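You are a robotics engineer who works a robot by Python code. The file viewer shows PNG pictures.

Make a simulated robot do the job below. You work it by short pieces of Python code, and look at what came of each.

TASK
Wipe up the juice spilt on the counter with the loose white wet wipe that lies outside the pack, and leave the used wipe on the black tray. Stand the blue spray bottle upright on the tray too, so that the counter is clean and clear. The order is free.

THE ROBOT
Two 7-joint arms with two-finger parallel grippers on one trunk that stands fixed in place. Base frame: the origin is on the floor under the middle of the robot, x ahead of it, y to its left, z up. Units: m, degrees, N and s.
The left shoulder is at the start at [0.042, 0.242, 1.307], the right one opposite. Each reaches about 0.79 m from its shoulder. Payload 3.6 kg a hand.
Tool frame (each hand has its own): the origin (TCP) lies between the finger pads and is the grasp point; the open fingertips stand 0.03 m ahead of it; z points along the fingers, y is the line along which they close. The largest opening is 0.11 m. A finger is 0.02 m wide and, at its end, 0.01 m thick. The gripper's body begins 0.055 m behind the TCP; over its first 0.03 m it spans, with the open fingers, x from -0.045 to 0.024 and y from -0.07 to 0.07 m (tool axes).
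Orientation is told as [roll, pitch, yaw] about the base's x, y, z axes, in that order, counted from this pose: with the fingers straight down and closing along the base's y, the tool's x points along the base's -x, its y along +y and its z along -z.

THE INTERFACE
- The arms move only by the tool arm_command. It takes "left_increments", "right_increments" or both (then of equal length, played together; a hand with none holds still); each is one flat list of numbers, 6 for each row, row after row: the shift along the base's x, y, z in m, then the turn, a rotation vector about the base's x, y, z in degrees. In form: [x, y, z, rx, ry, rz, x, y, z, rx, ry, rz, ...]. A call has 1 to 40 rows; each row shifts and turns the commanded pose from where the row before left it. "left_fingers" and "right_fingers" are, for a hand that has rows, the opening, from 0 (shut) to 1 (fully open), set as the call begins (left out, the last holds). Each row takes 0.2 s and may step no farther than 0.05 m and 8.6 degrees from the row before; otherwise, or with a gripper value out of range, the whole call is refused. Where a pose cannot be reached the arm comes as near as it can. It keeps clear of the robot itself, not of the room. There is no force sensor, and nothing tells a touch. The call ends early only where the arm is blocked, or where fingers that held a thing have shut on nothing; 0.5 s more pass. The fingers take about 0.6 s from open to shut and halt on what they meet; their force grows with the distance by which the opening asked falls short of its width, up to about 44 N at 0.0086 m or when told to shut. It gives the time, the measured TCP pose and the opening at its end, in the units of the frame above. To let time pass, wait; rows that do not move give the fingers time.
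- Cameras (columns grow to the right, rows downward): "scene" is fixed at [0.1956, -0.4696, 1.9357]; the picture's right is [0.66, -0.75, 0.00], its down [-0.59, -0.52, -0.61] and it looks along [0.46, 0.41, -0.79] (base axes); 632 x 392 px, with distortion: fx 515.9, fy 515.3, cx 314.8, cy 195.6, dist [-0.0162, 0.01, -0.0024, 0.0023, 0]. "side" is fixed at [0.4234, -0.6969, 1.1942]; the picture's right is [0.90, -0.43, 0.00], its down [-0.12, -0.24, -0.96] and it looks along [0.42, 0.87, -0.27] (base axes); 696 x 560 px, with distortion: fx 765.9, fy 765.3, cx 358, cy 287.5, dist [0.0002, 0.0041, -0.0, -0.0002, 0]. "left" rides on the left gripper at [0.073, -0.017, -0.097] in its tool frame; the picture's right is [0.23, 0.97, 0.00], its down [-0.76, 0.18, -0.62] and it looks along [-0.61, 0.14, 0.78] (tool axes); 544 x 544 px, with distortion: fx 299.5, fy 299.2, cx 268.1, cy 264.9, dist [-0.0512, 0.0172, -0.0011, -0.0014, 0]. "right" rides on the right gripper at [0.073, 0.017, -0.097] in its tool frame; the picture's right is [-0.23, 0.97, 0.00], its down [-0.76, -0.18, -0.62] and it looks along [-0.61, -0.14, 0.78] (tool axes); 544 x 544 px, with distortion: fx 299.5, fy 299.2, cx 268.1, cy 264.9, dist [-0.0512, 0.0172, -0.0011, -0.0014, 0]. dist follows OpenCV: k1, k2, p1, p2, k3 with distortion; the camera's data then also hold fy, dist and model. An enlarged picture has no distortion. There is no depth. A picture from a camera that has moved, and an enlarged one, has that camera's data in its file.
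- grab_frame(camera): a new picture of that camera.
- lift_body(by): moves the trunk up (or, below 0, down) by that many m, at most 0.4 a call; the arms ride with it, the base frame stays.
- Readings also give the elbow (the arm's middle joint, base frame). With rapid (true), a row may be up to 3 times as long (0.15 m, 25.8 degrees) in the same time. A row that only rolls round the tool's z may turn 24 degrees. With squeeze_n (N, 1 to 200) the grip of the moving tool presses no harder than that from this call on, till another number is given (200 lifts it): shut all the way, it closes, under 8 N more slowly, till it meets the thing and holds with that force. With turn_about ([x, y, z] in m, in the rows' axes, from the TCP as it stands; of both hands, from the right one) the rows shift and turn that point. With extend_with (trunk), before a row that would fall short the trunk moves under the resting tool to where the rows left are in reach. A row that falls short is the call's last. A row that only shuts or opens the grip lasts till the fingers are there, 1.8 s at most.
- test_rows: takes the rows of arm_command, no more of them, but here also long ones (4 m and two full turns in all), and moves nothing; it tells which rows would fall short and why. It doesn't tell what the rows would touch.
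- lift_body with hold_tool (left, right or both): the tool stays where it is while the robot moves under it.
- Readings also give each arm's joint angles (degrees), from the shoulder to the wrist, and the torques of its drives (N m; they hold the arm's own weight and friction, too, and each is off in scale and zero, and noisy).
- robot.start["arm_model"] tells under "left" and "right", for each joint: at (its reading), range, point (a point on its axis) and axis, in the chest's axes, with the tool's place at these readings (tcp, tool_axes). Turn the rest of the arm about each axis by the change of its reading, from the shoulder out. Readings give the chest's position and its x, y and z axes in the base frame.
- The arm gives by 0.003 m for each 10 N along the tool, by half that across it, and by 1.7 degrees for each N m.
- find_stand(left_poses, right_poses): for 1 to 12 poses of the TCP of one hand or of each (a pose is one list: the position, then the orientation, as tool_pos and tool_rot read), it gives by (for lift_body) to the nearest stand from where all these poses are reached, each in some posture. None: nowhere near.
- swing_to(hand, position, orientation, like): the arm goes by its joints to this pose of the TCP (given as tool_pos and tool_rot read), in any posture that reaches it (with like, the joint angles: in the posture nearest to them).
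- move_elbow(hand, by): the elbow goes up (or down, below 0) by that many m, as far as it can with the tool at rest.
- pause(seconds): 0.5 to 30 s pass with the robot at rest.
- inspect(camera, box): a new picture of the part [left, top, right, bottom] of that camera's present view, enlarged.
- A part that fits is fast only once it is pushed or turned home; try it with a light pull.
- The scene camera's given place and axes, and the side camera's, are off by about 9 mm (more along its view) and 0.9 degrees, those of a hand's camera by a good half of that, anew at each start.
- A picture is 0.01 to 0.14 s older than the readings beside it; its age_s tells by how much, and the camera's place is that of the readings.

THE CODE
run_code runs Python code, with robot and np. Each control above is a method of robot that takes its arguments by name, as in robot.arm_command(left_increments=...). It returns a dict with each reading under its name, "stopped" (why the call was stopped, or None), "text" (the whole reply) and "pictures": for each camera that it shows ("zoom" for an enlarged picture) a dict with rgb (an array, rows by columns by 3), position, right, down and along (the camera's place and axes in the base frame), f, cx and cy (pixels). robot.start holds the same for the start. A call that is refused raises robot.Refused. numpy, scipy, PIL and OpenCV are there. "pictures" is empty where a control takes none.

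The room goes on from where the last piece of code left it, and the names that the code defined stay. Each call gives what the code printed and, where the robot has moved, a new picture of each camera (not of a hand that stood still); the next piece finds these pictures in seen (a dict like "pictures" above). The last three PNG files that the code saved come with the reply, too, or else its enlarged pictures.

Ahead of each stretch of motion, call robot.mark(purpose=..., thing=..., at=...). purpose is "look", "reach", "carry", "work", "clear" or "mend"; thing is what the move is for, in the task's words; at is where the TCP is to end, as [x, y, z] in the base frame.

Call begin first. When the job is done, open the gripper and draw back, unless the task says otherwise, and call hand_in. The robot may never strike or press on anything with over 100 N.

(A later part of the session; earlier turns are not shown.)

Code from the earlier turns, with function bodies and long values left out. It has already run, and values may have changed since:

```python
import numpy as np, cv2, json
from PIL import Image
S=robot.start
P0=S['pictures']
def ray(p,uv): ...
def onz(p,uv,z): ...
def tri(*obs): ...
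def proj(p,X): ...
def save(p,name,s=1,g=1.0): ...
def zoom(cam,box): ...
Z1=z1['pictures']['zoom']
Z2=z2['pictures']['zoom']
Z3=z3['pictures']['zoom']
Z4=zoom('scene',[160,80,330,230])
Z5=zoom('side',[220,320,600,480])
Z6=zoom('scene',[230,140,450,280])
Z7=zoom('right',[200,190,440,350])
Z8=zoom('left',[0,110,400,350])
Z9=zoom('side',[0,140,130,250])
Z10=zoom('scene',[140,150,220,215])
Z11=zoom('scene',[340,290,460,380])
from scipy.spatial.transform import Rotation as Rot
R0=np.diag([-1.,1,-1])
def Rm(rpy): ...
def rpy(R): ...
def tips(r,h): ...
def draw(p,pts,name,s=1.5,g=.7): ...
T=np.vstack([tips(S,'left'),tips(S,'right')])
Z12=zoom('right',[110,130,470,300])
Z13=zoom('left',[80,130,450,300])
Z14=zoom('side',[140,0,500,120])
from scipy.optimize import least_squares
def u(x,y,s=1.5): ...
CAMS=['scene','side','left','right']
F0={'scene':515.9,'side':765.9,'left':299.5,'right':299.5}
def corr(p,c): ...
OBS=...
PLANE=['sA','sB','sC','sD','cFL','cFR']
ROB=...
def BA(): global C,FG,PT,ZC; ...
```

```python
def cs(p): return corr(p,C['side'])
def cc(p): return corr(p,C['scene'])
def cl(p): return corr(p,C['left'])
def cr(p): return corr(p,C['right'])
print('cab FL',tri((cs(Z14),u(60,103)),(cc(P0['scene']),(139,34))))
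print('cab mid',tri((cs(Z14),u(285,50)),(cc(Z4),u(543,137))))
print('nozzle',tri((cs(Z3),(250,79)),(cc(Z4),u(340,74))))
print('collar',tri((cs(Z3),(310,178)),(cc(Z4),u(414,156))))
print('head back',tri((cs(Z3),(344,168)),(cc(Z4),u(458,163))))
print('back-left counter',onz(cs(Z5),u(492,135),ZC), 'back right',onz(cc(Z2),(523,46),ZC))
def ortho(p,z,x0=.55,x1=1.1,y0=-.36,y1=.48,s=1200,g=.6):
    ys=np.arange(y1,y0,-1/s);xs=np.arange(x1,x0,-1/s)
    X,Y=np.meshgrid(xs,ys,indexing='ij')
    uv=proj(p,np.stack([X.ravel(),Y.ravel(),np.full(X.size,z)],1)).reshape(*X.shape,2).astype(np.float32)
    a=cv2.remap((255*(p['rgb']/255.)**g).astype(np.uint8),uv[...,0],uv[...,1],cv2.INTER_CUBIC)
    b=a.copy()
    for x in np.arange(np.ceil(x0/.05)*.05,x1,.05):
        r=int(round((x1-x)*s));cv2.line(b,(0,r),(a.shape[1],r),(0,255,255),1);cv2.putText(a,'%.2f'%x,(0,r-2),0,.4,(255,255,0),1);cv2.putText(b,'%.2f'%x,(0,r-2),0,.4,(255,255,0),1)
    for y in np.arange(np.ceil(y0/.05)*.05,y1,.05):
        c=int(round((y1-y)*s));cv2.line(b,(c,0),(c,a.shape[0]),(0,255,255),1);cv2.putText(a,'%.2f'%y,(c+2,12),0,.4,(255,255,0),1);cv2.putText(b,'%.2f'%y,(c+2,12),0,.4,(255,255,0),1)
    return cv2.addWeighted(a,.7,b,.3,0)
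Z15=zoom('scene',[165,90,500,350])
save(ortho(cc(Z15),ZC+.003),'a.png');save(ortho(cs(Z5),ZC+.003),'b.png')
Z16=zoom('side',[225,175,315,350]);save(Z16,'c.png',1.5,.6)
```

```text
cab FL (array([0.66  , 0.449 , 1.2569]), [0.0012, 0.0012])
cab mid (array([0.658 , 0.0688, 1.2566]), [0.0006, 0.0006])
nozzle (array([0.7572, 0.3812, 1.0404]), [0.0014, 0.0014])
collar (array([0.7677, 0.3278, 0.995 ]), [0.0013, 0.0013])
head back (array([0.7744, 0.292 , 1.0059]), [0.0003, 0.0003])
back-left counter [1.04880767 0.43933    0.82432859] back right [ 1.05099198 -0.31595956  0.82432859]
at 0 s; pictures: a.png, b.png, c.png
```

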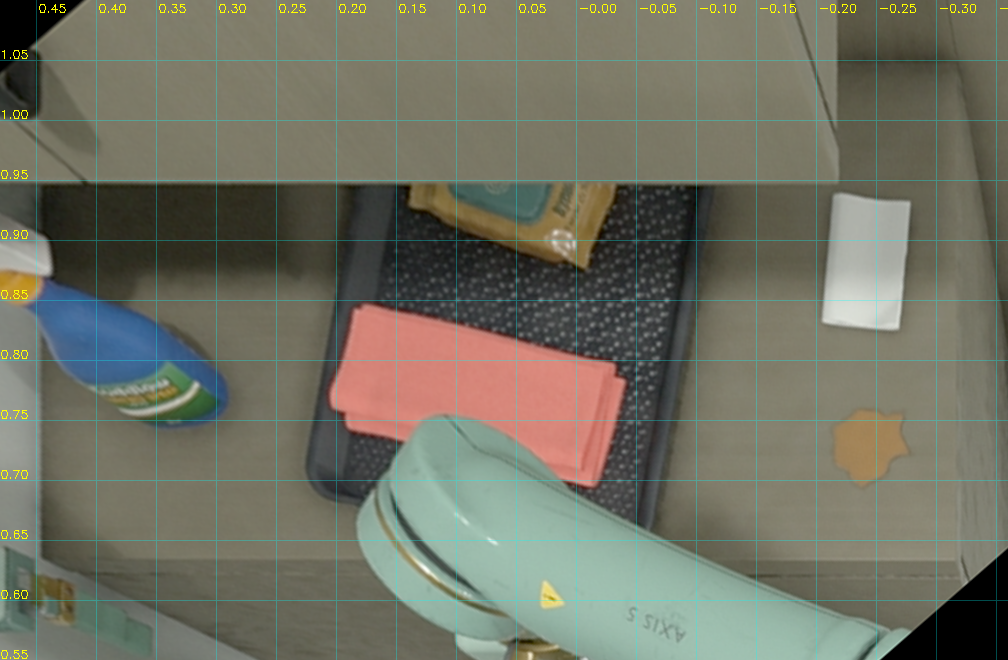

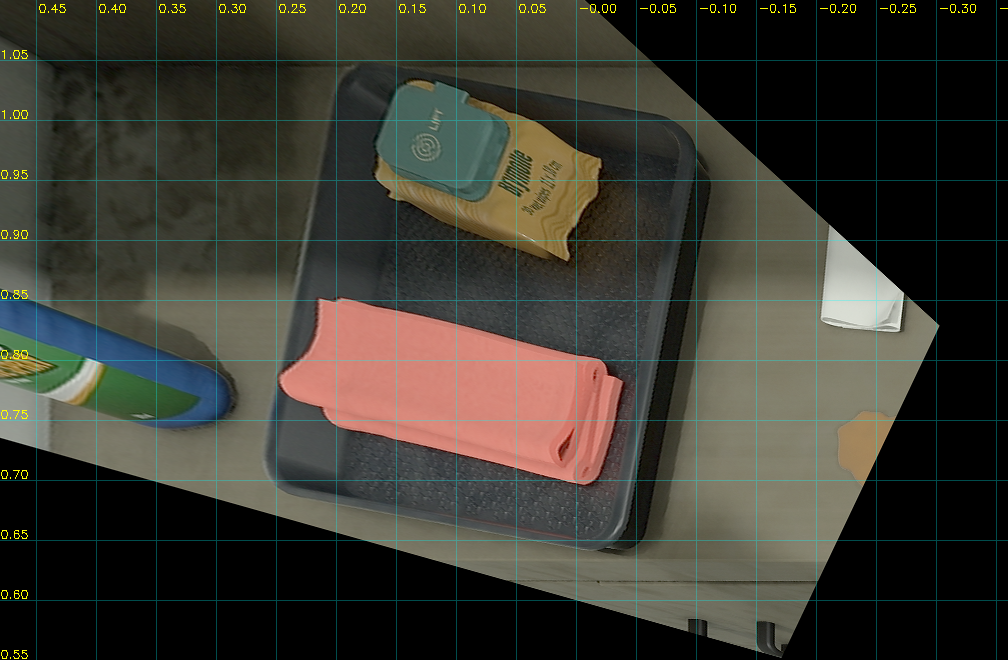

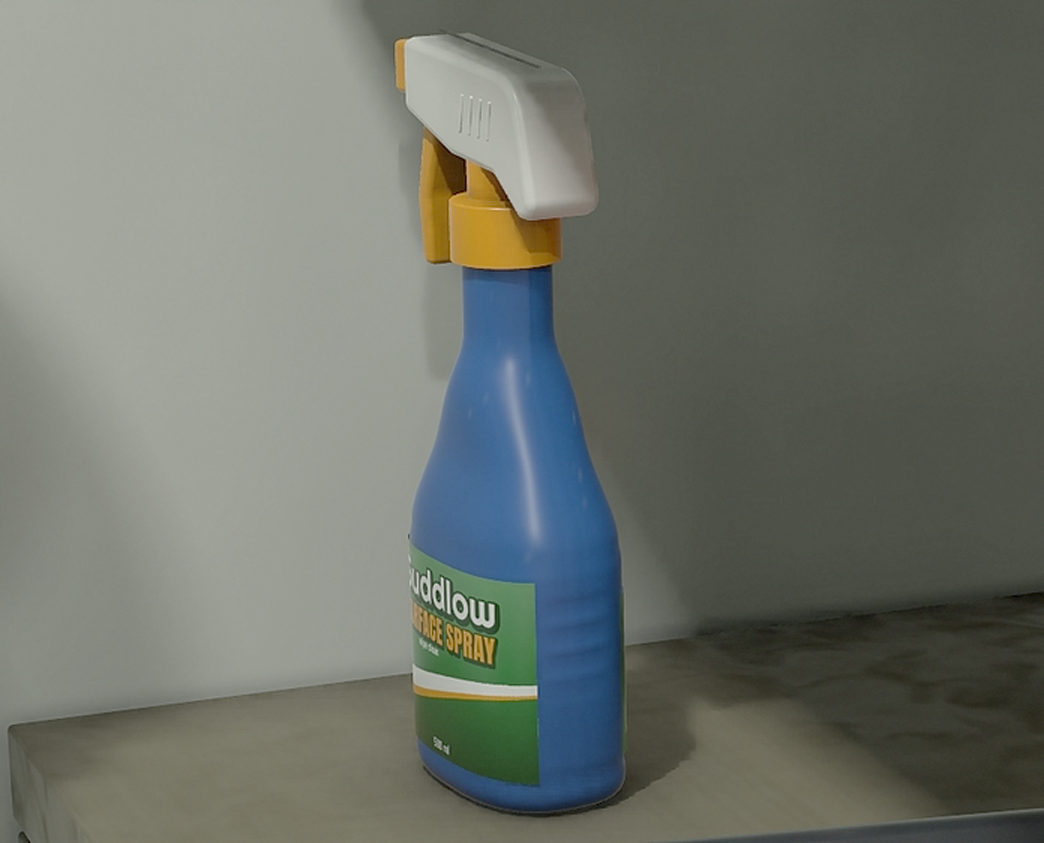

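```python
for pit in (0,-15,-25,-35,-45,-60):
    for yaw in (0,):
        try:
            r=robot.find_stand(right_poses=[[.88,-.243,.853,0,pit,yaw]]);print(pit,yaw,r['text'])
        except Exception as e: print(pit,e)
print(Rm([0,-45,0])[:,2])
for pit in (-45,-60,-75,-90):
    r=robot.find_stand(left_poses=[[.768,.328,.90,0,pit,11],[.88,.115,.90,0,pit,-15]]);print(pit,r['text'])
print(r)
```

```text
0 0 by: None
-15 0 by: None
-25 0 by: None
-35 0 by: None
-45 0 by: -0.4
-60 0 by: -0.4
[ 0.70710678  0.         -0.70710678]
-45 by: None
-60 by: -0.4
-75 by: -0.4
-90 by: -0.4
{'stopped': None, 'text': 'by: -0.4', 'by': -0.4, 'pictures': {}}
at 0 s; pictures: scene, side
```

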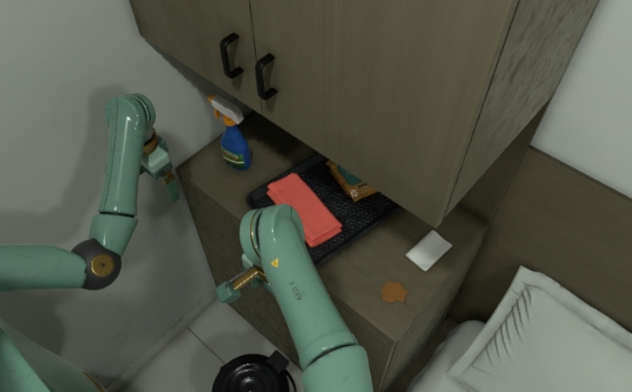

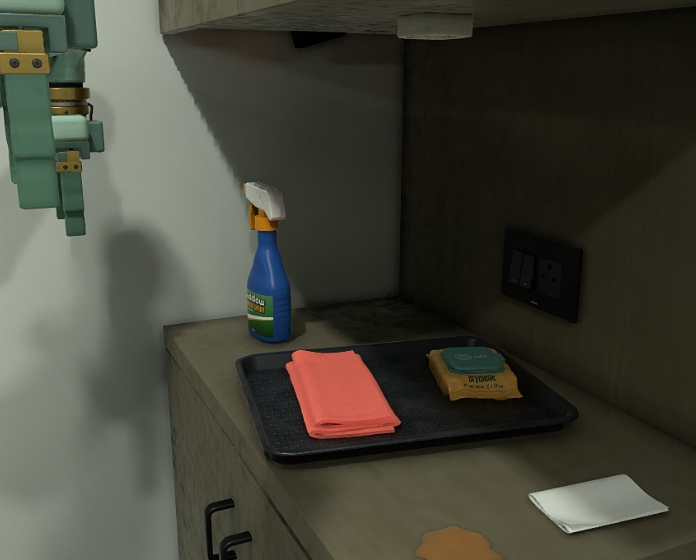

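```python
for pit in (0,-15,-25,-30,-35,-40,-45):
    out=[]
    for tx in (.72,.76,.80,.83,.85,.865,.88):
        p=np.array([tx,-.24,.828])-Rm([0,pit,0])[:,2]*.03
        out.append((tx,robot.find_stand(right_poses=[[*p,0,pit,0]])['by']))
    print(pit,out)
for pit in (-60,-75,-90):
    print(pit,[(x,robot.find_stand(left_poses=[[x,.24,.93,0,pit,0]])['by']) for x in (.7,.75,.8,.85,.88,.9,.92,.94,.96)])
```

```text
0 [(0.72, -0.4), (0.76, None), (0.8, None), (0.83, None), (0.85, None), (0.865, None), (0.88, None)]
-15 [(0.72, -0.4), (0.76, -0.4), (0.8, -0.4), (0.83, None), (0.85, None), (0.865, None), (0.88, None)]
-25 [(0.72, -0.3), (0.76, -0.4), (0.8, -0.4), (0.83, -0.4), (0.85, None), (0.865, None), (0.88, None)]
-30 [(0.72, -0.3), (0.76, -0.4), (0.8, -0.4), (0.83, -0.4), (0.85, -0.4), (0.865, None), (0.88, None)]
-35 [(0.72, -0.3), (0.76, -0.4), (0.8, -0.4), (0.83, -0.4), (0.85, -0.4), (0.865, -0.4), (0.88, -0.4)]
-40 [(0.72, -0.3), (0.76, -0.3), (0.8, -0.4), (0.83, -0.4), (0.85, -0.4), (0.865, -0.4), (0.88, -0.4)]
-45 [(0.72, -0.2), (0.76, -0.3), (0.8, -0.4), (0.83, -0.4), (0.85, -0.4), (0.865, -0.4), (0.88, -0.4)]
-60 [(0.7, -0.2), (0.75, -0.3), (0.8, -0.4), (0.85, -0.4), (0.88, -0.4), (0.9, -0.4), (0.92, None), (0.94, None), (0.96, None)]
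-75 [(0.7, -0.2), (0.75, -0.2), (0.8, -0.3), (0.85, -0.4), (0.88, -0.4), (0.9, -0.4), (0.92, -0.4), (0.94, -0.4), (0.96, None)]
-90 [(0.7, -0.2), (0.75, -0.3), (0.8, -0.3), (0.85, -0.4), (0.88, -0.4), (0.9, -0.4), (0.92, -0.4), (0.94, -0.4), (0.96, None)]
at 0 s; pictures: scene, side
```

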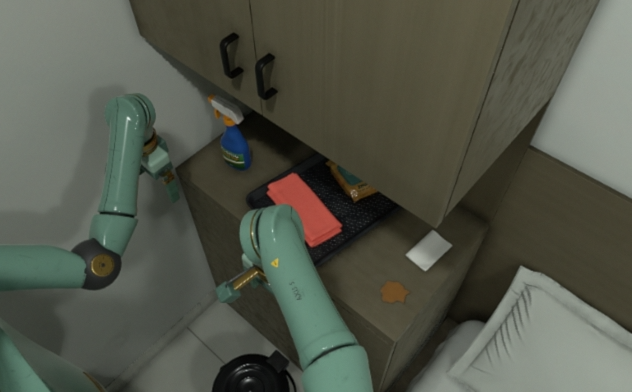

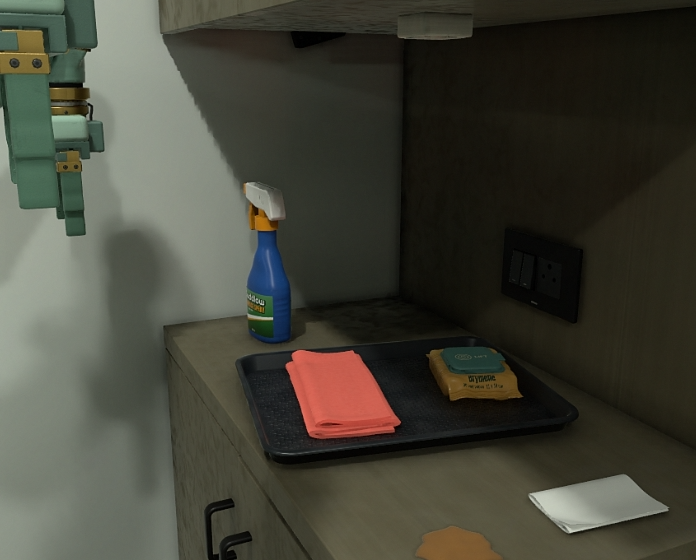

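```python
AM=S['arm_model']
def fk(h,q,chest):
    m=AM[h];R=np.eye(3);t=np.zeros(3);pts=[]
    for i in range(7):
        p=np.array(m['point'][i]);a=np.array(m['axis'][i]);a=a/np.linalg.norm(a)
        pts.append(R@p+t)
        Ri=Rot.from_rotvec(a*np.radians(q[i]-m['at'][i])).as_matrix()
        t=t+R@(p-Ri@p);R=R@Ri
    cp,cR=chest
    return cp+cR@(R@np.array(m['tcp'])+t),cR@R@np.array(m['tool_axes']).T,np.array([cp+cR@p for p in pts])
def chest(r): return np.array(r['chest position']),np.array(r['chest axes']).T
CH0=chest(S);CH1=(np.array([.15,0,.91]),Rot.from_euler('y',23,degrees=True).as_matrix())
def ik(h,p,R,ch,q0,w=.002,elb=None):
    lo,hi=np.array(AM[h]['range']).T
    def f(q):
        a,b,pts=fk(h,q,ch)
        r=[(a-p)*100,Rot.from_matrix(b@R.T).as_rotvec()*30,(q-q0)*w*.1]
        if elb is not None: r.append((pts[3]-elb)*1.)
        return np.concatenate(r)
    s=least_squares(f,np.clip(q0,lo+.1,hi-.1),bounds=(lo,hi));a,b,pts=fk(h,s.x,ch)
    return s.x,np.linalg.norm(s.fun[:6]),pts[3]
FL=Rot.from_euler('z',180,degrees=True).as_matrix()
print(fk('left',S['left_joint angles'],CH0)[0],fk('right',S['right_joint angles'],CH0)[0])
rng=np.random.default_rng(0)
def sols(h,p,R,ch,elb):
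    lo,hi=np.array(AM[h]['range']).T;out=[]
    for i in range(14):
        q,e,el=ik(h,np.array(p),R,ch,rng.uniform(lo,hi),w=0,elb=np.array(elb))
        if e<.05 and not any(abs(q-o).max()<8 for o in out): out.append(q);print('  ',q.round(0),el.round(2))
    return out
for nm,F in (('cam below',np.eye(3)),('cam above',FL)):
    print('left',nm,'pre');sols('left',[.62,.30,.95],Rm([0,-70,11])@F,CH0,[.2,.27,.9])
    print('grasp');sols('left',[.768,.328,.9],Rm([0,-70,11])@F,CH1,[.4,.28,.6])
    print('place');sols('left',[.88,.115,.9],Rm([0,-70,-15])@F,CH1,[.4,.28,.6])
    print('right',nm,'pre');sols('right',[.66,-.23,.98],Rm([0,-38,-5])@F,CH0,[.2,-.6,1.1])
    print('grasp');sols('right',[.86,-.243,.855],Rm([0,-38,-5])@F,CH1,[.4,-.6,.9])
    print('wipe');sols('right',[.70,-.243,.855],Rm([0,-38,-5])@F,CH1,[.4,-.6,.9])
```

```text
[0.49997316 0.27417489 1.05227086] [ 0.44294156 -0.17337058  1.15542505]
left cam below pre
   [  19.    4.   -0.   80.  154.   32. -165.] [0.16 0.26 1.02]
   [  86.  -23.  141.   80.   37.  -58. -130.] [0.33 0.14 1.25]
   [ 19.   4.  -0.  80. -10. -32.  31.] [0.16 0.26 1.02]
grasp
   [ 74.   7.   3. 100.  26. -97.  33.] [0.43 0.28 0.73]
   [ 132.   53. -104.   99. -164.   68. -121.] [0.37 0.48 0.96]
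   [-66. 126. 100. 100.  52. -75.  88.] [0.37 0.48 0.91]
   [159. -23. 145.  99. 142.  35.  53.] [0.39 0.14 1.1 ]
place
   [ 91.  -2. -14.  60.  32. -67.  20.] [0.47 0.22 0.81]
   [ 101.   13.  -48.   60. -163.   58. -172.] [0.47 0.29 0.86]
right cam below pre
   [ 42.   5. -12.  68. 159.  81. 172.] [ 0.26 -0.26  1.08]
   [ 61.  28. -66.  68.  52. -68.  67.] [ 0.29 -0.36  1.16]
   [101. -22. 147.  67. -66. -19. -67.] [ 0.34 -0.14  1.32]
   [  62.   28.  -68.   68. -164.   68. -149.] [ 0.3  -0.36  1.17]
grasp
   [121.  18. -83.  39.  93. -80.  51.] [ 0.47 -0.31  0.95]
   [105.   6. -19.  39. 164.  99. 162.] [ 0.48 -0.26  0.89]
wipe
   [ 117.   46.  -77.  101.   95. -103.   90.] [ 0.4  -0.45  0.93]
   [ -63.  134.  103.  101.   95. -103.   90.] [ 0.4  -0.45  0.93]
   [  79.   -5.    3.  101.   64. -164.   72.] [ 0.44 -0.21  0.75]
   [ 117.   46.  -77.  101. -149.  103. -154.] [ 0.4  -0.45  0.93]
   [ -63.  134.  103.  101. -149.  103. -154.] [ 0.4  -0.45  0.93]
left cam above pre
   [ 22. -12.  20.  80.   5. -28. 172.] [0.17 0.19 1.02]
   [  19.    4.   -0.   80.  -10.  -32. -149.] [0.16 0.26 1.02]
   [ 19.   4.  -0.  80. 154.  32.  15.] [0.16 0.26 1.02]
   [ 86. -23. 141.  80.  37. -58.  50.] [0.33 0.14 1.25]
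grasp
   [159. -23. 145.  99. -20. -35.  71.] [0.39 0.14 1.1 ]
   [ 132.   53. -104.   99. -164.   68.   59.] [0.37 0.48 0.96]
   [ 74.   7.   3. 100. 148.  97. -26.] [0.43 0.28 0.73]
   [-66. 126. 100.  99.  52. -75. -92.] [0.37 0.48 0.91]
   [  74.    7.    3.  100.   26.  -97. -147.] [0.43 0.28 0.73]
place
   [  91.   -2.  -14.   60.   32.  -67. -160.] [0.47 0.22 0.81]
   [ 100.   12.  -46.   60. -164.   58.    6.] [0.47 0.29 0.85]
   [ 91. -12.   4.  60. 164.  69. -30.] [0.46 0.18 0.81]
right cam above pre
   [  62.   28.  -68.   68. -164.   68.   31.] [ 0.3  -0.36  1.17]
   [ 44.   9. -19.  68. 164.  80.  -3.] [ 0.26 -0.28  1.09]
   [101. -22. 147.  67. -66. -19. 113.] [ 0.34 -0.14  1.32]
grasp
   [139. -11. 147.  39.  25.  53. -22.] [ 0.46 -0.2   1.02]
   [ 121.   18.  -83.   39.   93.  -80. -129.] [ 0.47 -0.31  0.95]
   [ 121.   18.  -83.   39. -133.   80.    6.] [ 0.47 -0.31  0.95]
wipe
   [ -63.  134.  103.  101. -149.  103.   26.] [ 0.4  -0.45  0.93]
   [ 117.   46.  -77.  101. -149.  103.   26.] [ 0.4  -0.45  0.93]
   [ 79.  -5.   3. 101.  95. 164. -77.] [ 0.44 -0.21  0.75]
   [ -63.  134.  103.  101.   95. -103.  -90.] [ 0.4  -0.45  0.93]
at 0 s; pictures: none, as the robot has not moved
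```

```python
def ring(c,a,b,yaw,z,n=2.6,N=48):
    t=np.linspace(0,2*np.pi,N,endpoint=False)
    x=b*np.sign(np.cos(t))*abs(np.cos(t))**(2/n);y=a*np.sign(np.sin(t))*abs(np.sin(t))**(2/n)
    cy,sy=np.cos(np.radians(yaw)),np.sin(np.radians(yaw))
    return np.stack([c[0]+cy*x-sy*y,c[1]+sy*x+cy*y,np.full(N,z)],1)
def drawl(p,polys,name,s=1.5,g=.6):
    a=(255*(p['rgb']/255.)**g).astype(np.uint8);a=cv2.resize(a,None,fx=s,fy=s,interpolation=cv2.INTER_CUBIC)
    for P in polys:
        uv=((proj(p,P)+.5)*s-.5)
        cv2.polylines(a,[(uv*16).astype(np.int32)],True,(255,0,0),1,cv2.LINE_AA,4)
    Image.fromarray(a).save(name)
BC=[.768,.328]
pol=[ring(BC,.04,.025,11,z) for z in (.832,.87,.91)]+[ring(BC,.0135,.0135,0,.975,2)]
drawl(cs(Z16),pol,'a.png');Z17=zoom('scene',[195,90,275,175]);drawl(cc(Z17),pol,'b.png');Z18=zoom('left',[215,270,325,350]);drawl(cl(Z18),pol,'c.png')
```

```text
at 0 s; pictures: a.png, b.png, c.png
```

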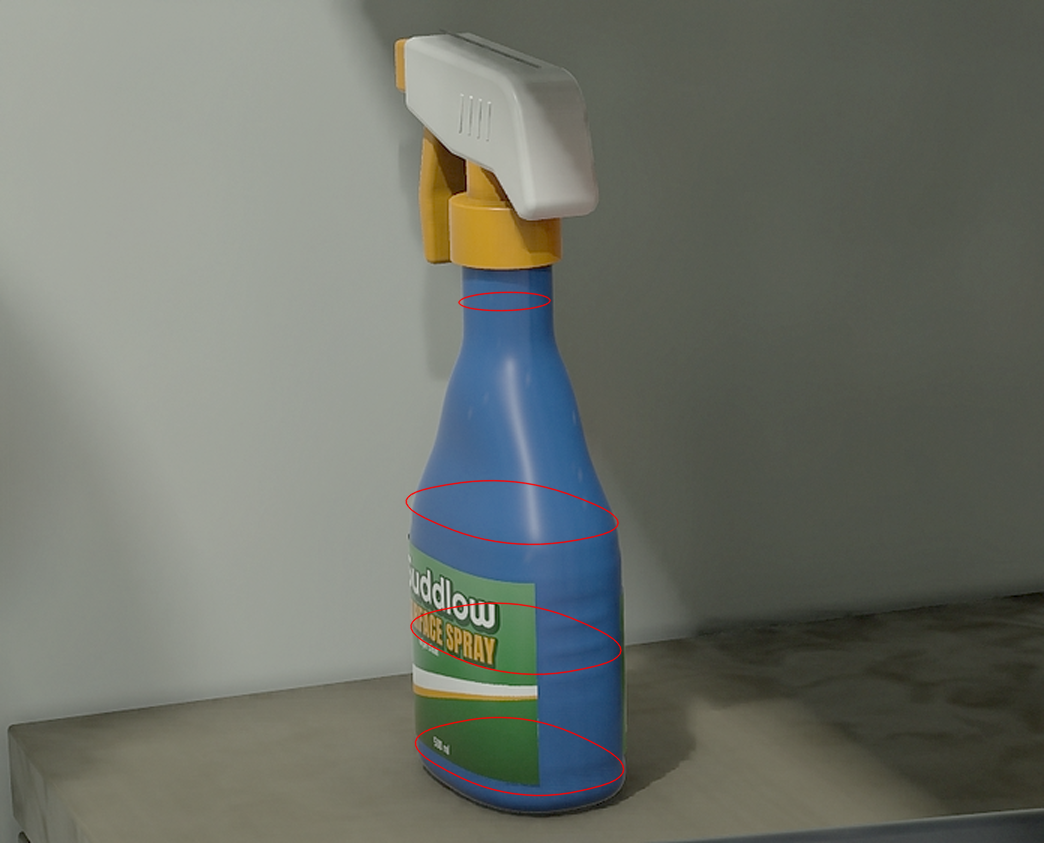

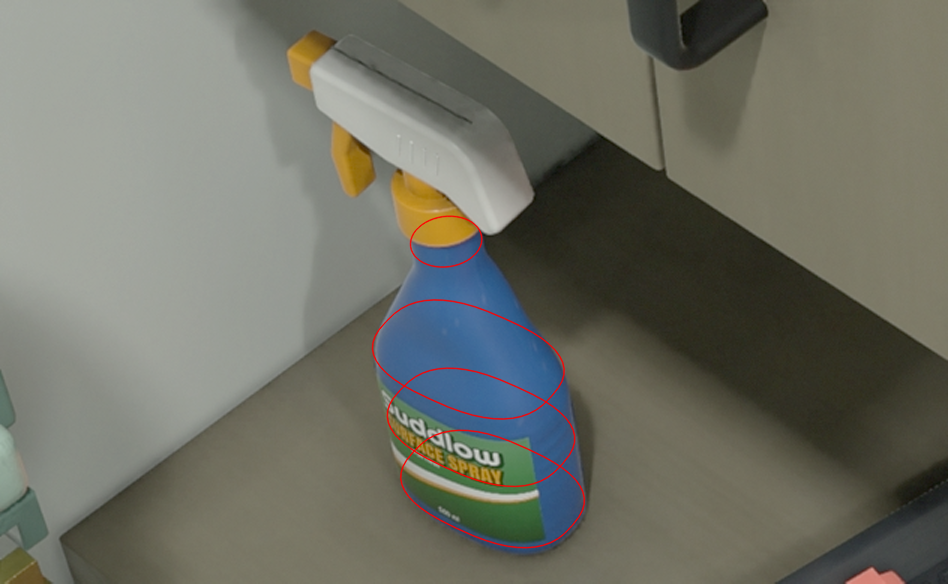

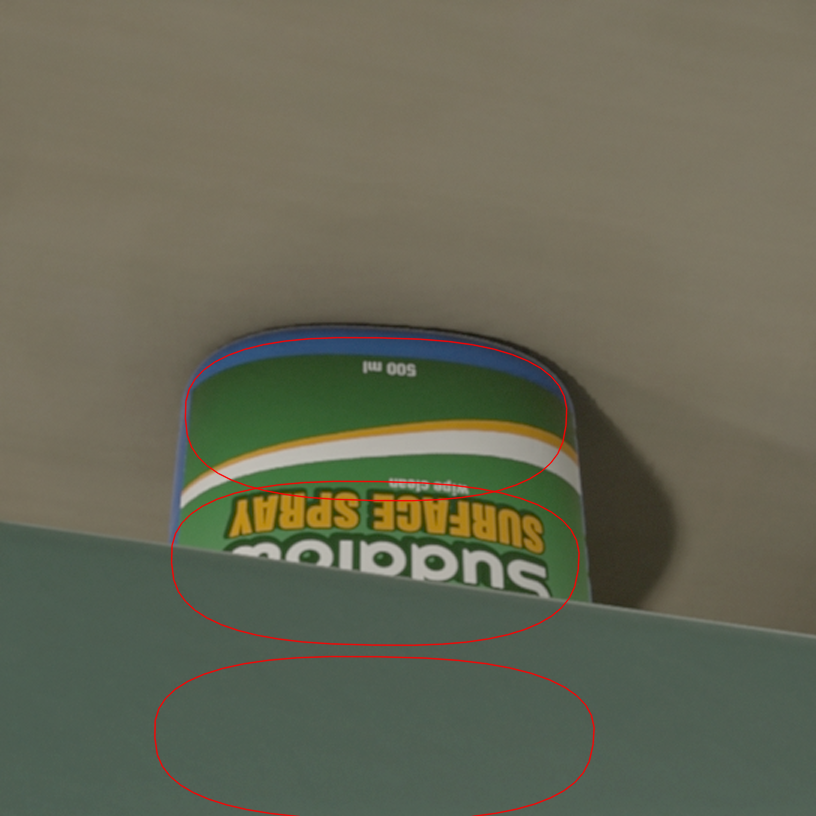

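```python
def Rz(a): return Rot.from_euler('z',a,degrees=True).as_matrix()
def pose(r,h): return np.array(r[h+'_tool_pos']),Rm(r[h+'_tool_rot'])
def rows_of(poses):
    out=[]
    for (p0,Ra),(p1,Rb) in zip(poses[:-1],poses[1:]):
        out+=list(p1-p0)+list(Rot.from_matrix(Rb@Ra.T).as_rotvec(degrees=True))
    return [float(x) for x in out]
def UP(pit,yaw): return Rm([0,pit,yaw])@FL
def first(h,p1,pit,yaw,roll,n=24):
    p0,Ra=pose(S,h)
    return [(p0,Ra)]+[(p0+(np.array(p1)-p0)*t,Rm([0,pit*t,yaw*t])@Rz(roll*t)) for t in np.linspace(0,1,n+1)[1:]]
def sim(h,poses,q,ch,every=4):
    q=np.array(q,float)
    for i,(p,R) in enumerate(poses):
        q,e,el=ik(h,p,R,ch,q,w=.01)
        if i%every==0 or i==len(poses)-1: print('  ',i,q.round(0),round(e,2),el.round(2))
    return q
for roll in(180,-180):
    for h,a in (('left',([.639,.303,.94],-70,11)),('right',([.66,-.235,.95],-38,-5))):
        P=first(h,*a,roll,25);print(h,roll);sim(h,P,S[h+'_joint angles'],CH0,5)
        print(robot.test_rows(**{h+'_increments':rows_of(P)})['text'])
```

```text
left 180
   0 [ 51. -23.  34.  90.  61. 163.  70.] 0.0 [0.28 0.14 1.13]
   5 [ 41. -15.  22.  94. 101. 142.  66.] 0.0 [0.25 0.17 1.08]
   10 [ 34. -13.  20.  96. 127. 113.  53.] 0.0 [0.22 0.18 1.06]
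   15 [ 27.  -9.  16.  94. 147.  86.  36.] 0.0 [0.19 0.2  1.04]
   20 [ 23.  -2.   8.  86. 159.  57.  22.] 0.0 [0.17 0.24 1.02]
   25 [ 23.   3.   1.  72. 154.  28.  16.] 0.0 [0.17 0.26 1.02]
every row is in reach
right 180
   0 [ 106.   40.  -99.  106. -114.  104. -148.] 0.0 [ 0.29 -0.42  1.36]
   5 [  98.   41.  -96.  102. -125.   99. -111.] 0.0 [ 0.3  -0.42  1.32]
   10 [  88.   40.  -91.   97. -136.   93.  -75.] 0.0 [ 0.3  -0.42  1.28]
   15 [  77.   38.  -84.   89. -147.   87.  -40.] 0.0 [ 0.3  -0.41  1.23]
   20 [  66.   33.  -73.   78. -158.   78.   -6.] 0.0 [ 0.29 -0.39  1.19]
   25 [  60.   27.  -68.   63. -164.   63.   32.] 0.0 [ 0.29 -0.36  1.16]
every row is in reach
left -180
   0 [ 51. -23.  34.  90.  61. 163.  70.] 0.0 [0.28 0.14 1.13]
   5 [ 40. -14.  21.  94. 102. 142. 139.] 0.0 [0.25 0.18 1.08]
   10 [ 44. -23.  41.  98. 116. 117. 172.] 4.43 [0.25 0.14 1.1 ]
   15 [106. -23. 147.  94. 142.  38. 163.] 0.0 [0.33 0.14 1.35]
   20 [ 97. -19. 147.  88. 164.  51. 172.] 1.91 [0.34 0.15 1.3 ]
   25 [ 83. -11. 147.  79. 164.  88. 172.] 12.41 [0.34 0.2  1.23]
left hand would fall short: row 9, 10, 11, 12, 13, 14, 15, 16, 17, 18, 19, 20, 21, 22, 23, 24, 25 (row 9: the arm would meet the robot's body; short by 0.007 m and 8.0 degrees; another posture of the arm reaches the last pose; with extend_with the robot looks for a place from which the rows are in reach)
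right -180
   0 [ 106.   40.  -99.  106. -114.  104. -148.] 0.0 [ 0.29 -0.42  1.36]
   5 [ 126.   29. -137.  103.  -90.   63. -172.] 0.4 [ 0.29 -0.37  1.44]
   10 [ 124.   23. -147.  107. -112.   44. -172.] 5.1 [ 0.31 -0.35  1.44]
   15 [ 112.   24. -147.  103. -152.   40. -172.] 10.03 [ 0.33 -0.36  1.38]
   20 [  90.   20. -147.   48. -164.  -21. -172.] 14.94 [ 0.34 -0.33  1.27]
   25 [  77.    8. -147.    2. -164.  -62. -172.] 16.6 [ 0.33 -0.27  1.2 ]
right hand would fall short: row 6, 7, 8, 9, 10, 11, 12, 13, 14, 15, 16, 17, 18, 19, 20, 21, 22, 23, 24, 25 (row 6: joint 7 at its end (1 is at the shoulder); short by 0.011 m and 7.0 degrees; another posture of the arm reaches the last pose; with extend_with the robot looks for a place from which the rows are in reach)
at 0 s; pictures: scene, side
```

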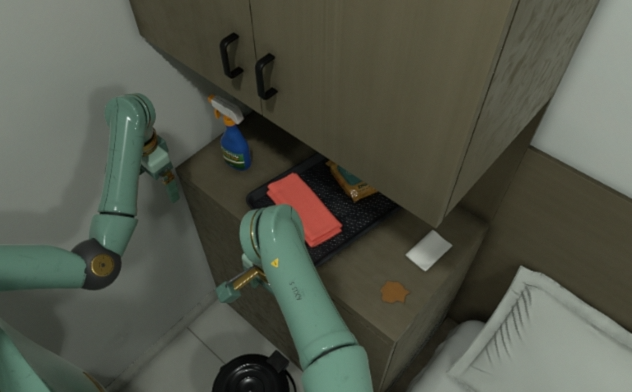

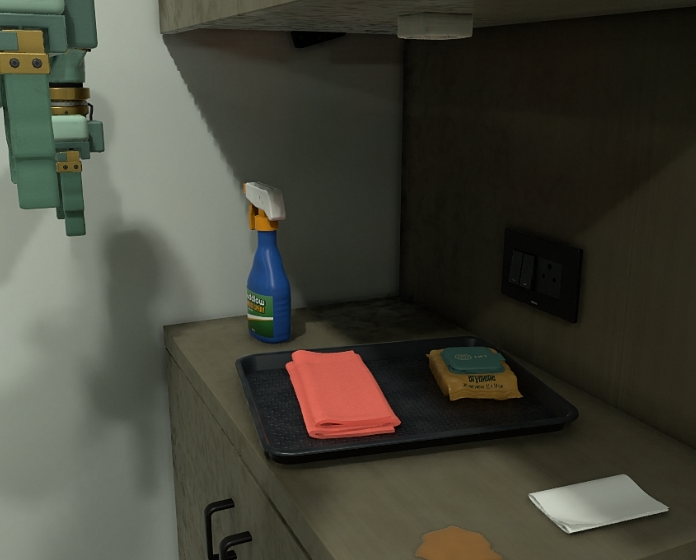

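```python
PL=first('left',[.63,.3015,.945],-70,11,180,25);PR=first('right',[.66,-.228,.96],-38,-6,180,25)
print(np.linalg.norm(np.array(rows_of(PL)).reshape(-1,6)[:,3:],axis=1).max(),np.linalg.norm(np.array(rows_of(PR)).reshape(-1,6)[:,3:],axis=1).max())
t=robot.test_rows(left_increments=rows_of(PL),right_increments=rows_of(PR))['text'];print(t)
if t.startswith('every'):
    robot.mark(purpose='reach',thing='loose white wet wipe',at=[.66,-.228,.96])
    r=robot.arm_command(left_increments=rows_of(PL),right_increments=rows_of(PR),right_fingers=.31);print(r['text'])
    RA=r
```

```text
7.5862330127953745 7.5934677595653906
every row is in reach
time_s: 5.7
left_tool_pos: [0.6285, 0.3008, 0.9441]
left_tool_rot: [0.3, 69.9, -169.0]
left_grip_width: 0.1102
left_joint angles: [21.2, 5.7, -2.8, 76.5, 152.6, 31.1, 19.7]
left_joint torques: [12.22, 1.63, -0.64, 9.07, -0.14, -0.91, -0.01]
left_elbow: [0.1612, 0.2694, 1.0207]
right_tool_pos: [0.66, -0.2288, 0.9581]
right_tool_rot: [-0.2, 38.1, 174.0]
right_grip_width: 0.0339
right_joint angles: [69.5, 27.9, -85.1, 64.2, -155.5, 59.0, 43.6]
right_joint torques: [23.97, 1.14, 9.8, 1.3, -0.53, -0.58, 0.11]
right_elbow: [0.305, -0.3586, 1.191]
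left joints allow a turn about the tool's z of: [300.0, -180.0]
right joints allow a turn about the tool's z of: [130.0, -250.0]
trunk travel left (down, up): [-0.422, 0.341]
chest position: [0.0221, -0.0004, 1.3074]
chest axes: [[0.9981, 0.0, -0.0615], [0.0, 1.0, 0.0], [0.0615, 0.0, 0.9981]]
at 6 s; pictures: scene, right, left, side
```

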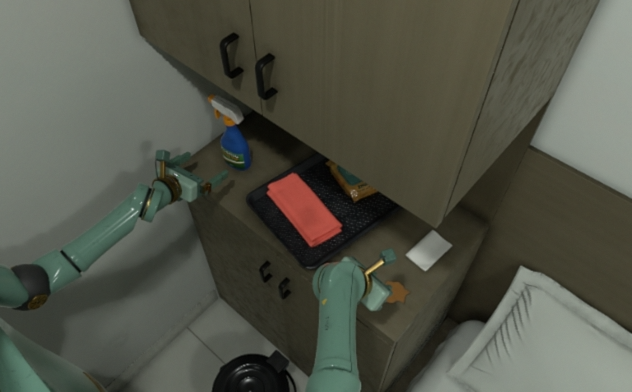

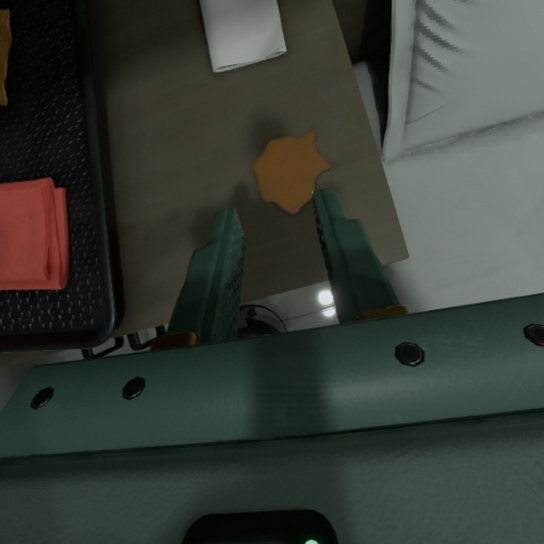

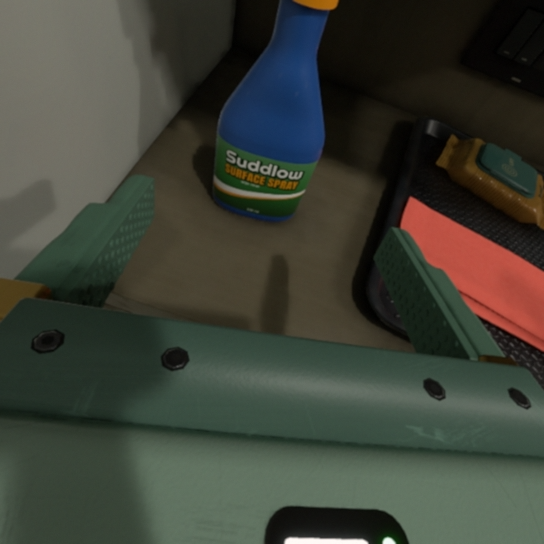

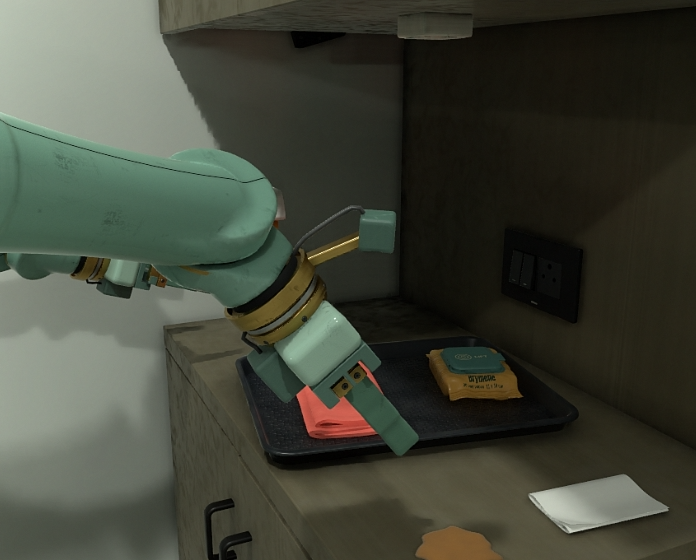

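```python
PA=dict(seen)
for h in('left','right'):
    q=np.array(RA[h+'_joint angles']);p,R=pose(RA,h)
    for t in np.linspace(0,1,21):
        ch=(CH0[0]*(1-t)+CH1[0]*t,Rot.from_euler('y',3.5+19.5*t,degrees=True).as_matrix())
        q,e,el=ik(h,p,R,ch,q,w=.01)
        if round(t*20)%5==0: print(h,t,q.round(0),round(e,2),el.round(2))
Z19=zoom('right',[190,20,420,280]);draw(cr(Z19),[PT[n] for n in('sA','sB','sC','sD','w1','w4','cFR')],'a.png',2)
Z20=zoom('side',[230,320,450,470]);draw(cs(Z20),tips(RA,'right'),'b.png')
BC=[.7685,.3285]
pol=[ring(BC,.041,.025,11,z) for z in (.828,.87,.90)]+[ring(BC,.0135,.0135,0,.975,2)]
Z21=zoom('left',[170,0,400,240]);drawl(cl(Z21),pol,'c.png',2)
```

```text
left 0.0 [ 21.   6.  -3.  77. 152.  31.  20.] 0.0 [0.16 0.27 1.02]
left 0.25 [ 23.  12.  -6. 101. 154.  56.   9.] 0.0 [0.18 0.3  0.92]
left 0.5 [ 33.  17.  -7. 118. 152.  81.  -0.] 0.0 [0.23 0.33 0.83]
left 0.75 [ 50.  24.  -9. 128. 149. 109.  -9.] 0.0 [0.31 0.37 0.78]
left 1.0 [ 75.  34. -15. 130. 147. 135. -16.] 0.0 [0.39 0.41 0.76]
right 0.0 [  69.   28.  -85.   64. -156.   59.   44.] 0.0 [ 0.31 -0.36  1.19]
right 0.25 [  83.   38.  -85.   86. -156.   76.   42.] 0.0 [ 0.33 -0.41  1.14]
right 0.5 [  99.   43.  -83.   98. -153.   90.   37.] 0.0 [ 0.35 -0.43  1.09]
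right 0.75 [ 115.   45.  -80.  103. -148.  103.   30.] 0.0 [ 0.38 -0.44  1.04]
right 1.0 [ 133.   44.  -78.  101. -143.  116.   21.] 0.0 [ 0.4  -0.44  0.99]
at 6 s; pictures: a.png, b.png, c.png
```

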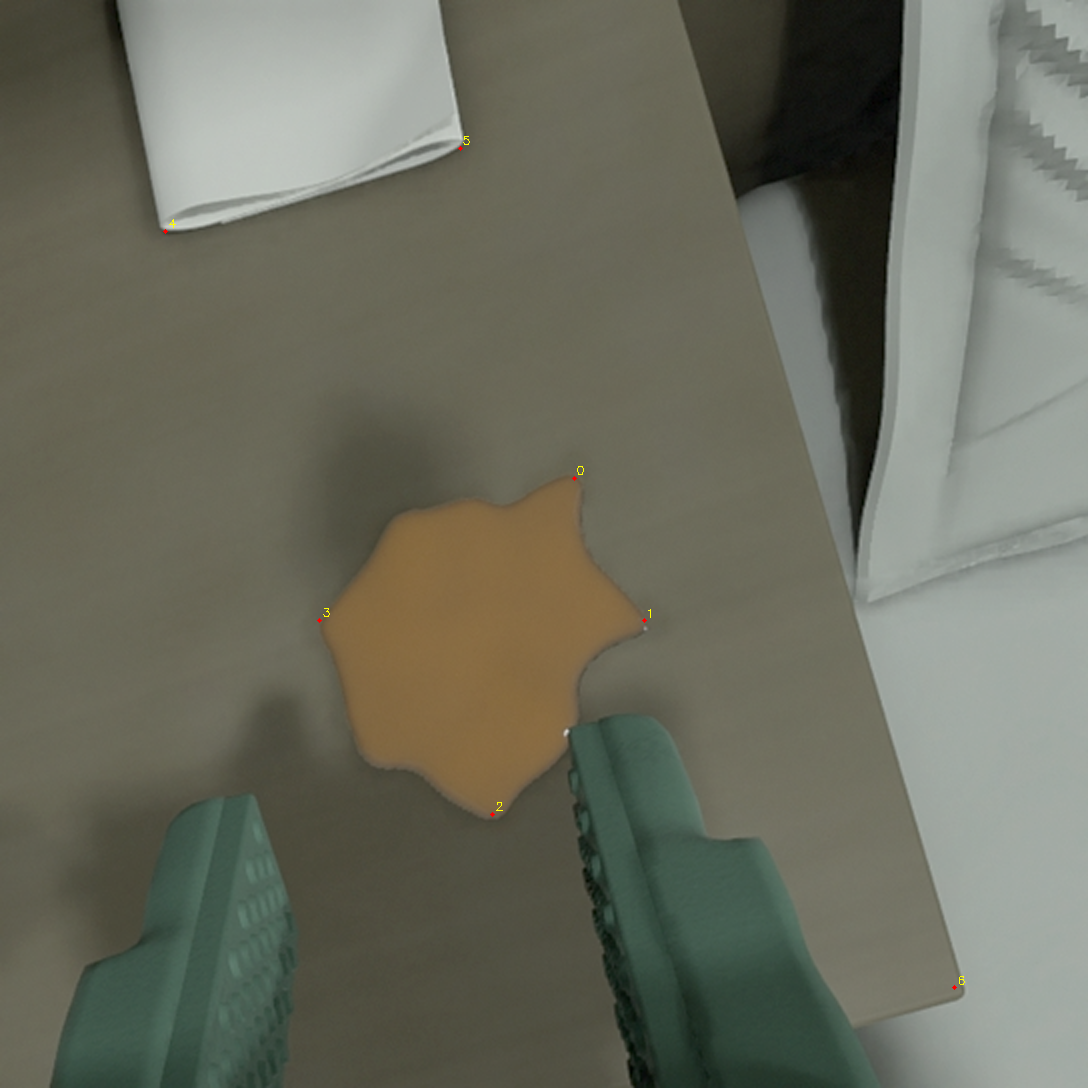

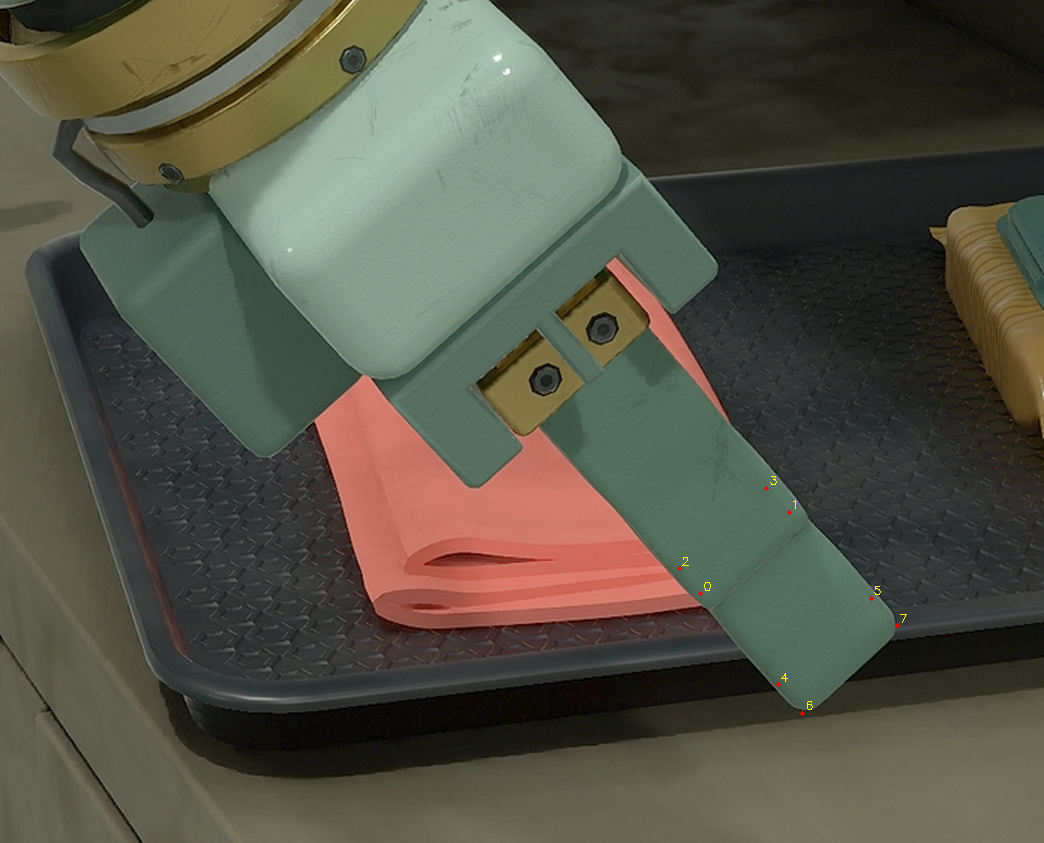

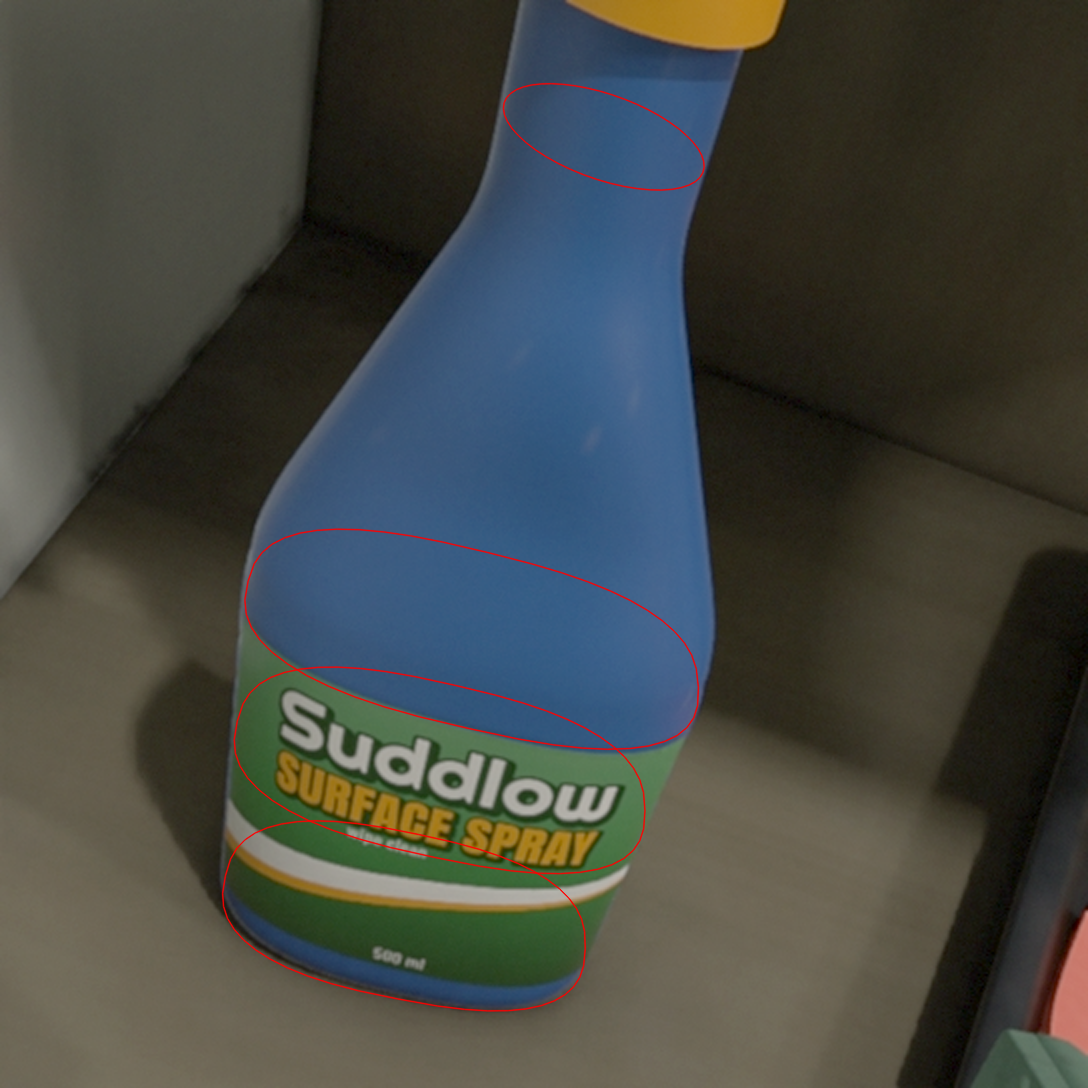

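```python
robot.mark(purpose='reach',thing='loose white wet wipe',at=[.66,-.228,.96])
r=robot.lift_body(by=-.24,hold_tool='both');print(r['text'])
```

```text
time_s: 9.9
left_tool_pos: [0.6298, 0.302, 0.9451]
left_tool_rot: [0.5, 69.8, -168.6]
left_grip_width: 0.1102
left_joint angles: [39.7, 19.3, -7.1, 122.2, 151.0, 92.2, -4.5]
left_joint torques: [10.98, 2.57, 1.23, 6.37, -0.26, -1.01, -0.05]
left_elbow: [0.2652, 0.3414, 0.8041]
right_tool_pos: [0.6612, -0.2281, 0.9587]
right_tool_rot: [0.1, 37.9, 174.1]
right_grip_width: 0.0339
right_joint angles: [106.2, 44.1, -82.2, 100.6, -150.9, 95.7, 34.2]
right_joint torques: [20.68, -0.93, 11.11, 0.25, -0.54, -0.64, 0.16]
right_elbow: [0.3604, -0.4375, 1.0676]
trunk travel left (down, up): [-0.182, 0.581]
chest position: [0.0993, -0.0, 1.0685]
chest axes: [[0.962, 0.0, -0.273], [0.0, 1.0, 0.0], [0.273, 0.0, 0.962]]
at 10 s; pictures: scene, side
```

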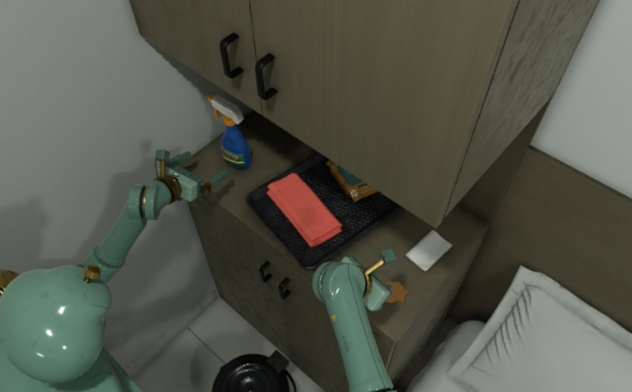

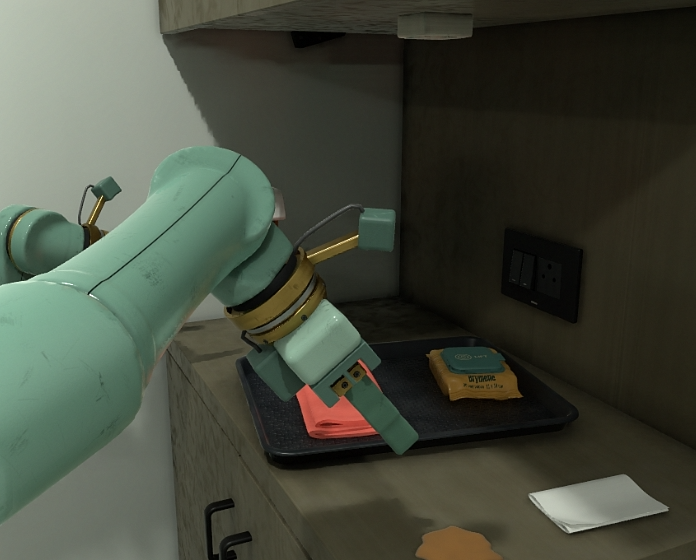

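```python
r=robot.move_elbow(hand='left',by=-.02);print(r['left_elbow'],r['left_joint angles'],r['stopped'])
if r['left_elbow'][1]<.295:
    r=robot.lift_body(by=-.16,hold_tool='both')
print(r['text'])
```

```text
[0.2691, 0.2632, 0.7888] [39.2, 3.5, 3.2, 122.3, 147.5, 91.1, -21.5] None
time_s: 14.1
left_tool_pos: [0.6294, 0.301, 0.9453]
left_tool_rot: [0.3, 69.9, -168.9]
left_grip_width: 0.1102
left_joint angles: [79.9, 25.3, -7.2, 134.8, 130.2, 150.5, -38.1]
left_joint torques: [11.51, 2.11, 1.44, 2.46, -0.23, -0.82, -0.01]
left_elbow: [0.432, 0.3742, 0.7426]
right_tool_pos: [0.6594, -0.226, 0.9594]
right_tool_rot: [0.1, 37.9, 174.1]
right_grip_width: 0.0339
right_joint angles: [140.0, 45.6, -76.6, 105.6, -143.9, 119.9, 21.8]
right_joint torques: [18.05, -1.98, 9.77, -1.16, -0.59, -0.7, 0.22]
right_elbow: [0.4131, -0.4465, 0.9887]
trunk travel left (down, up): [-0.022, 0.741]
chest position: [0.1774, 0.0008, 0.9089]
chest axes: [[0.8733, 0.0, -0.4871], [0.0, 1.0, 0.0], [0.4871, 0.0, 0.8733]]
at 14 s; pictures: scene, side
```

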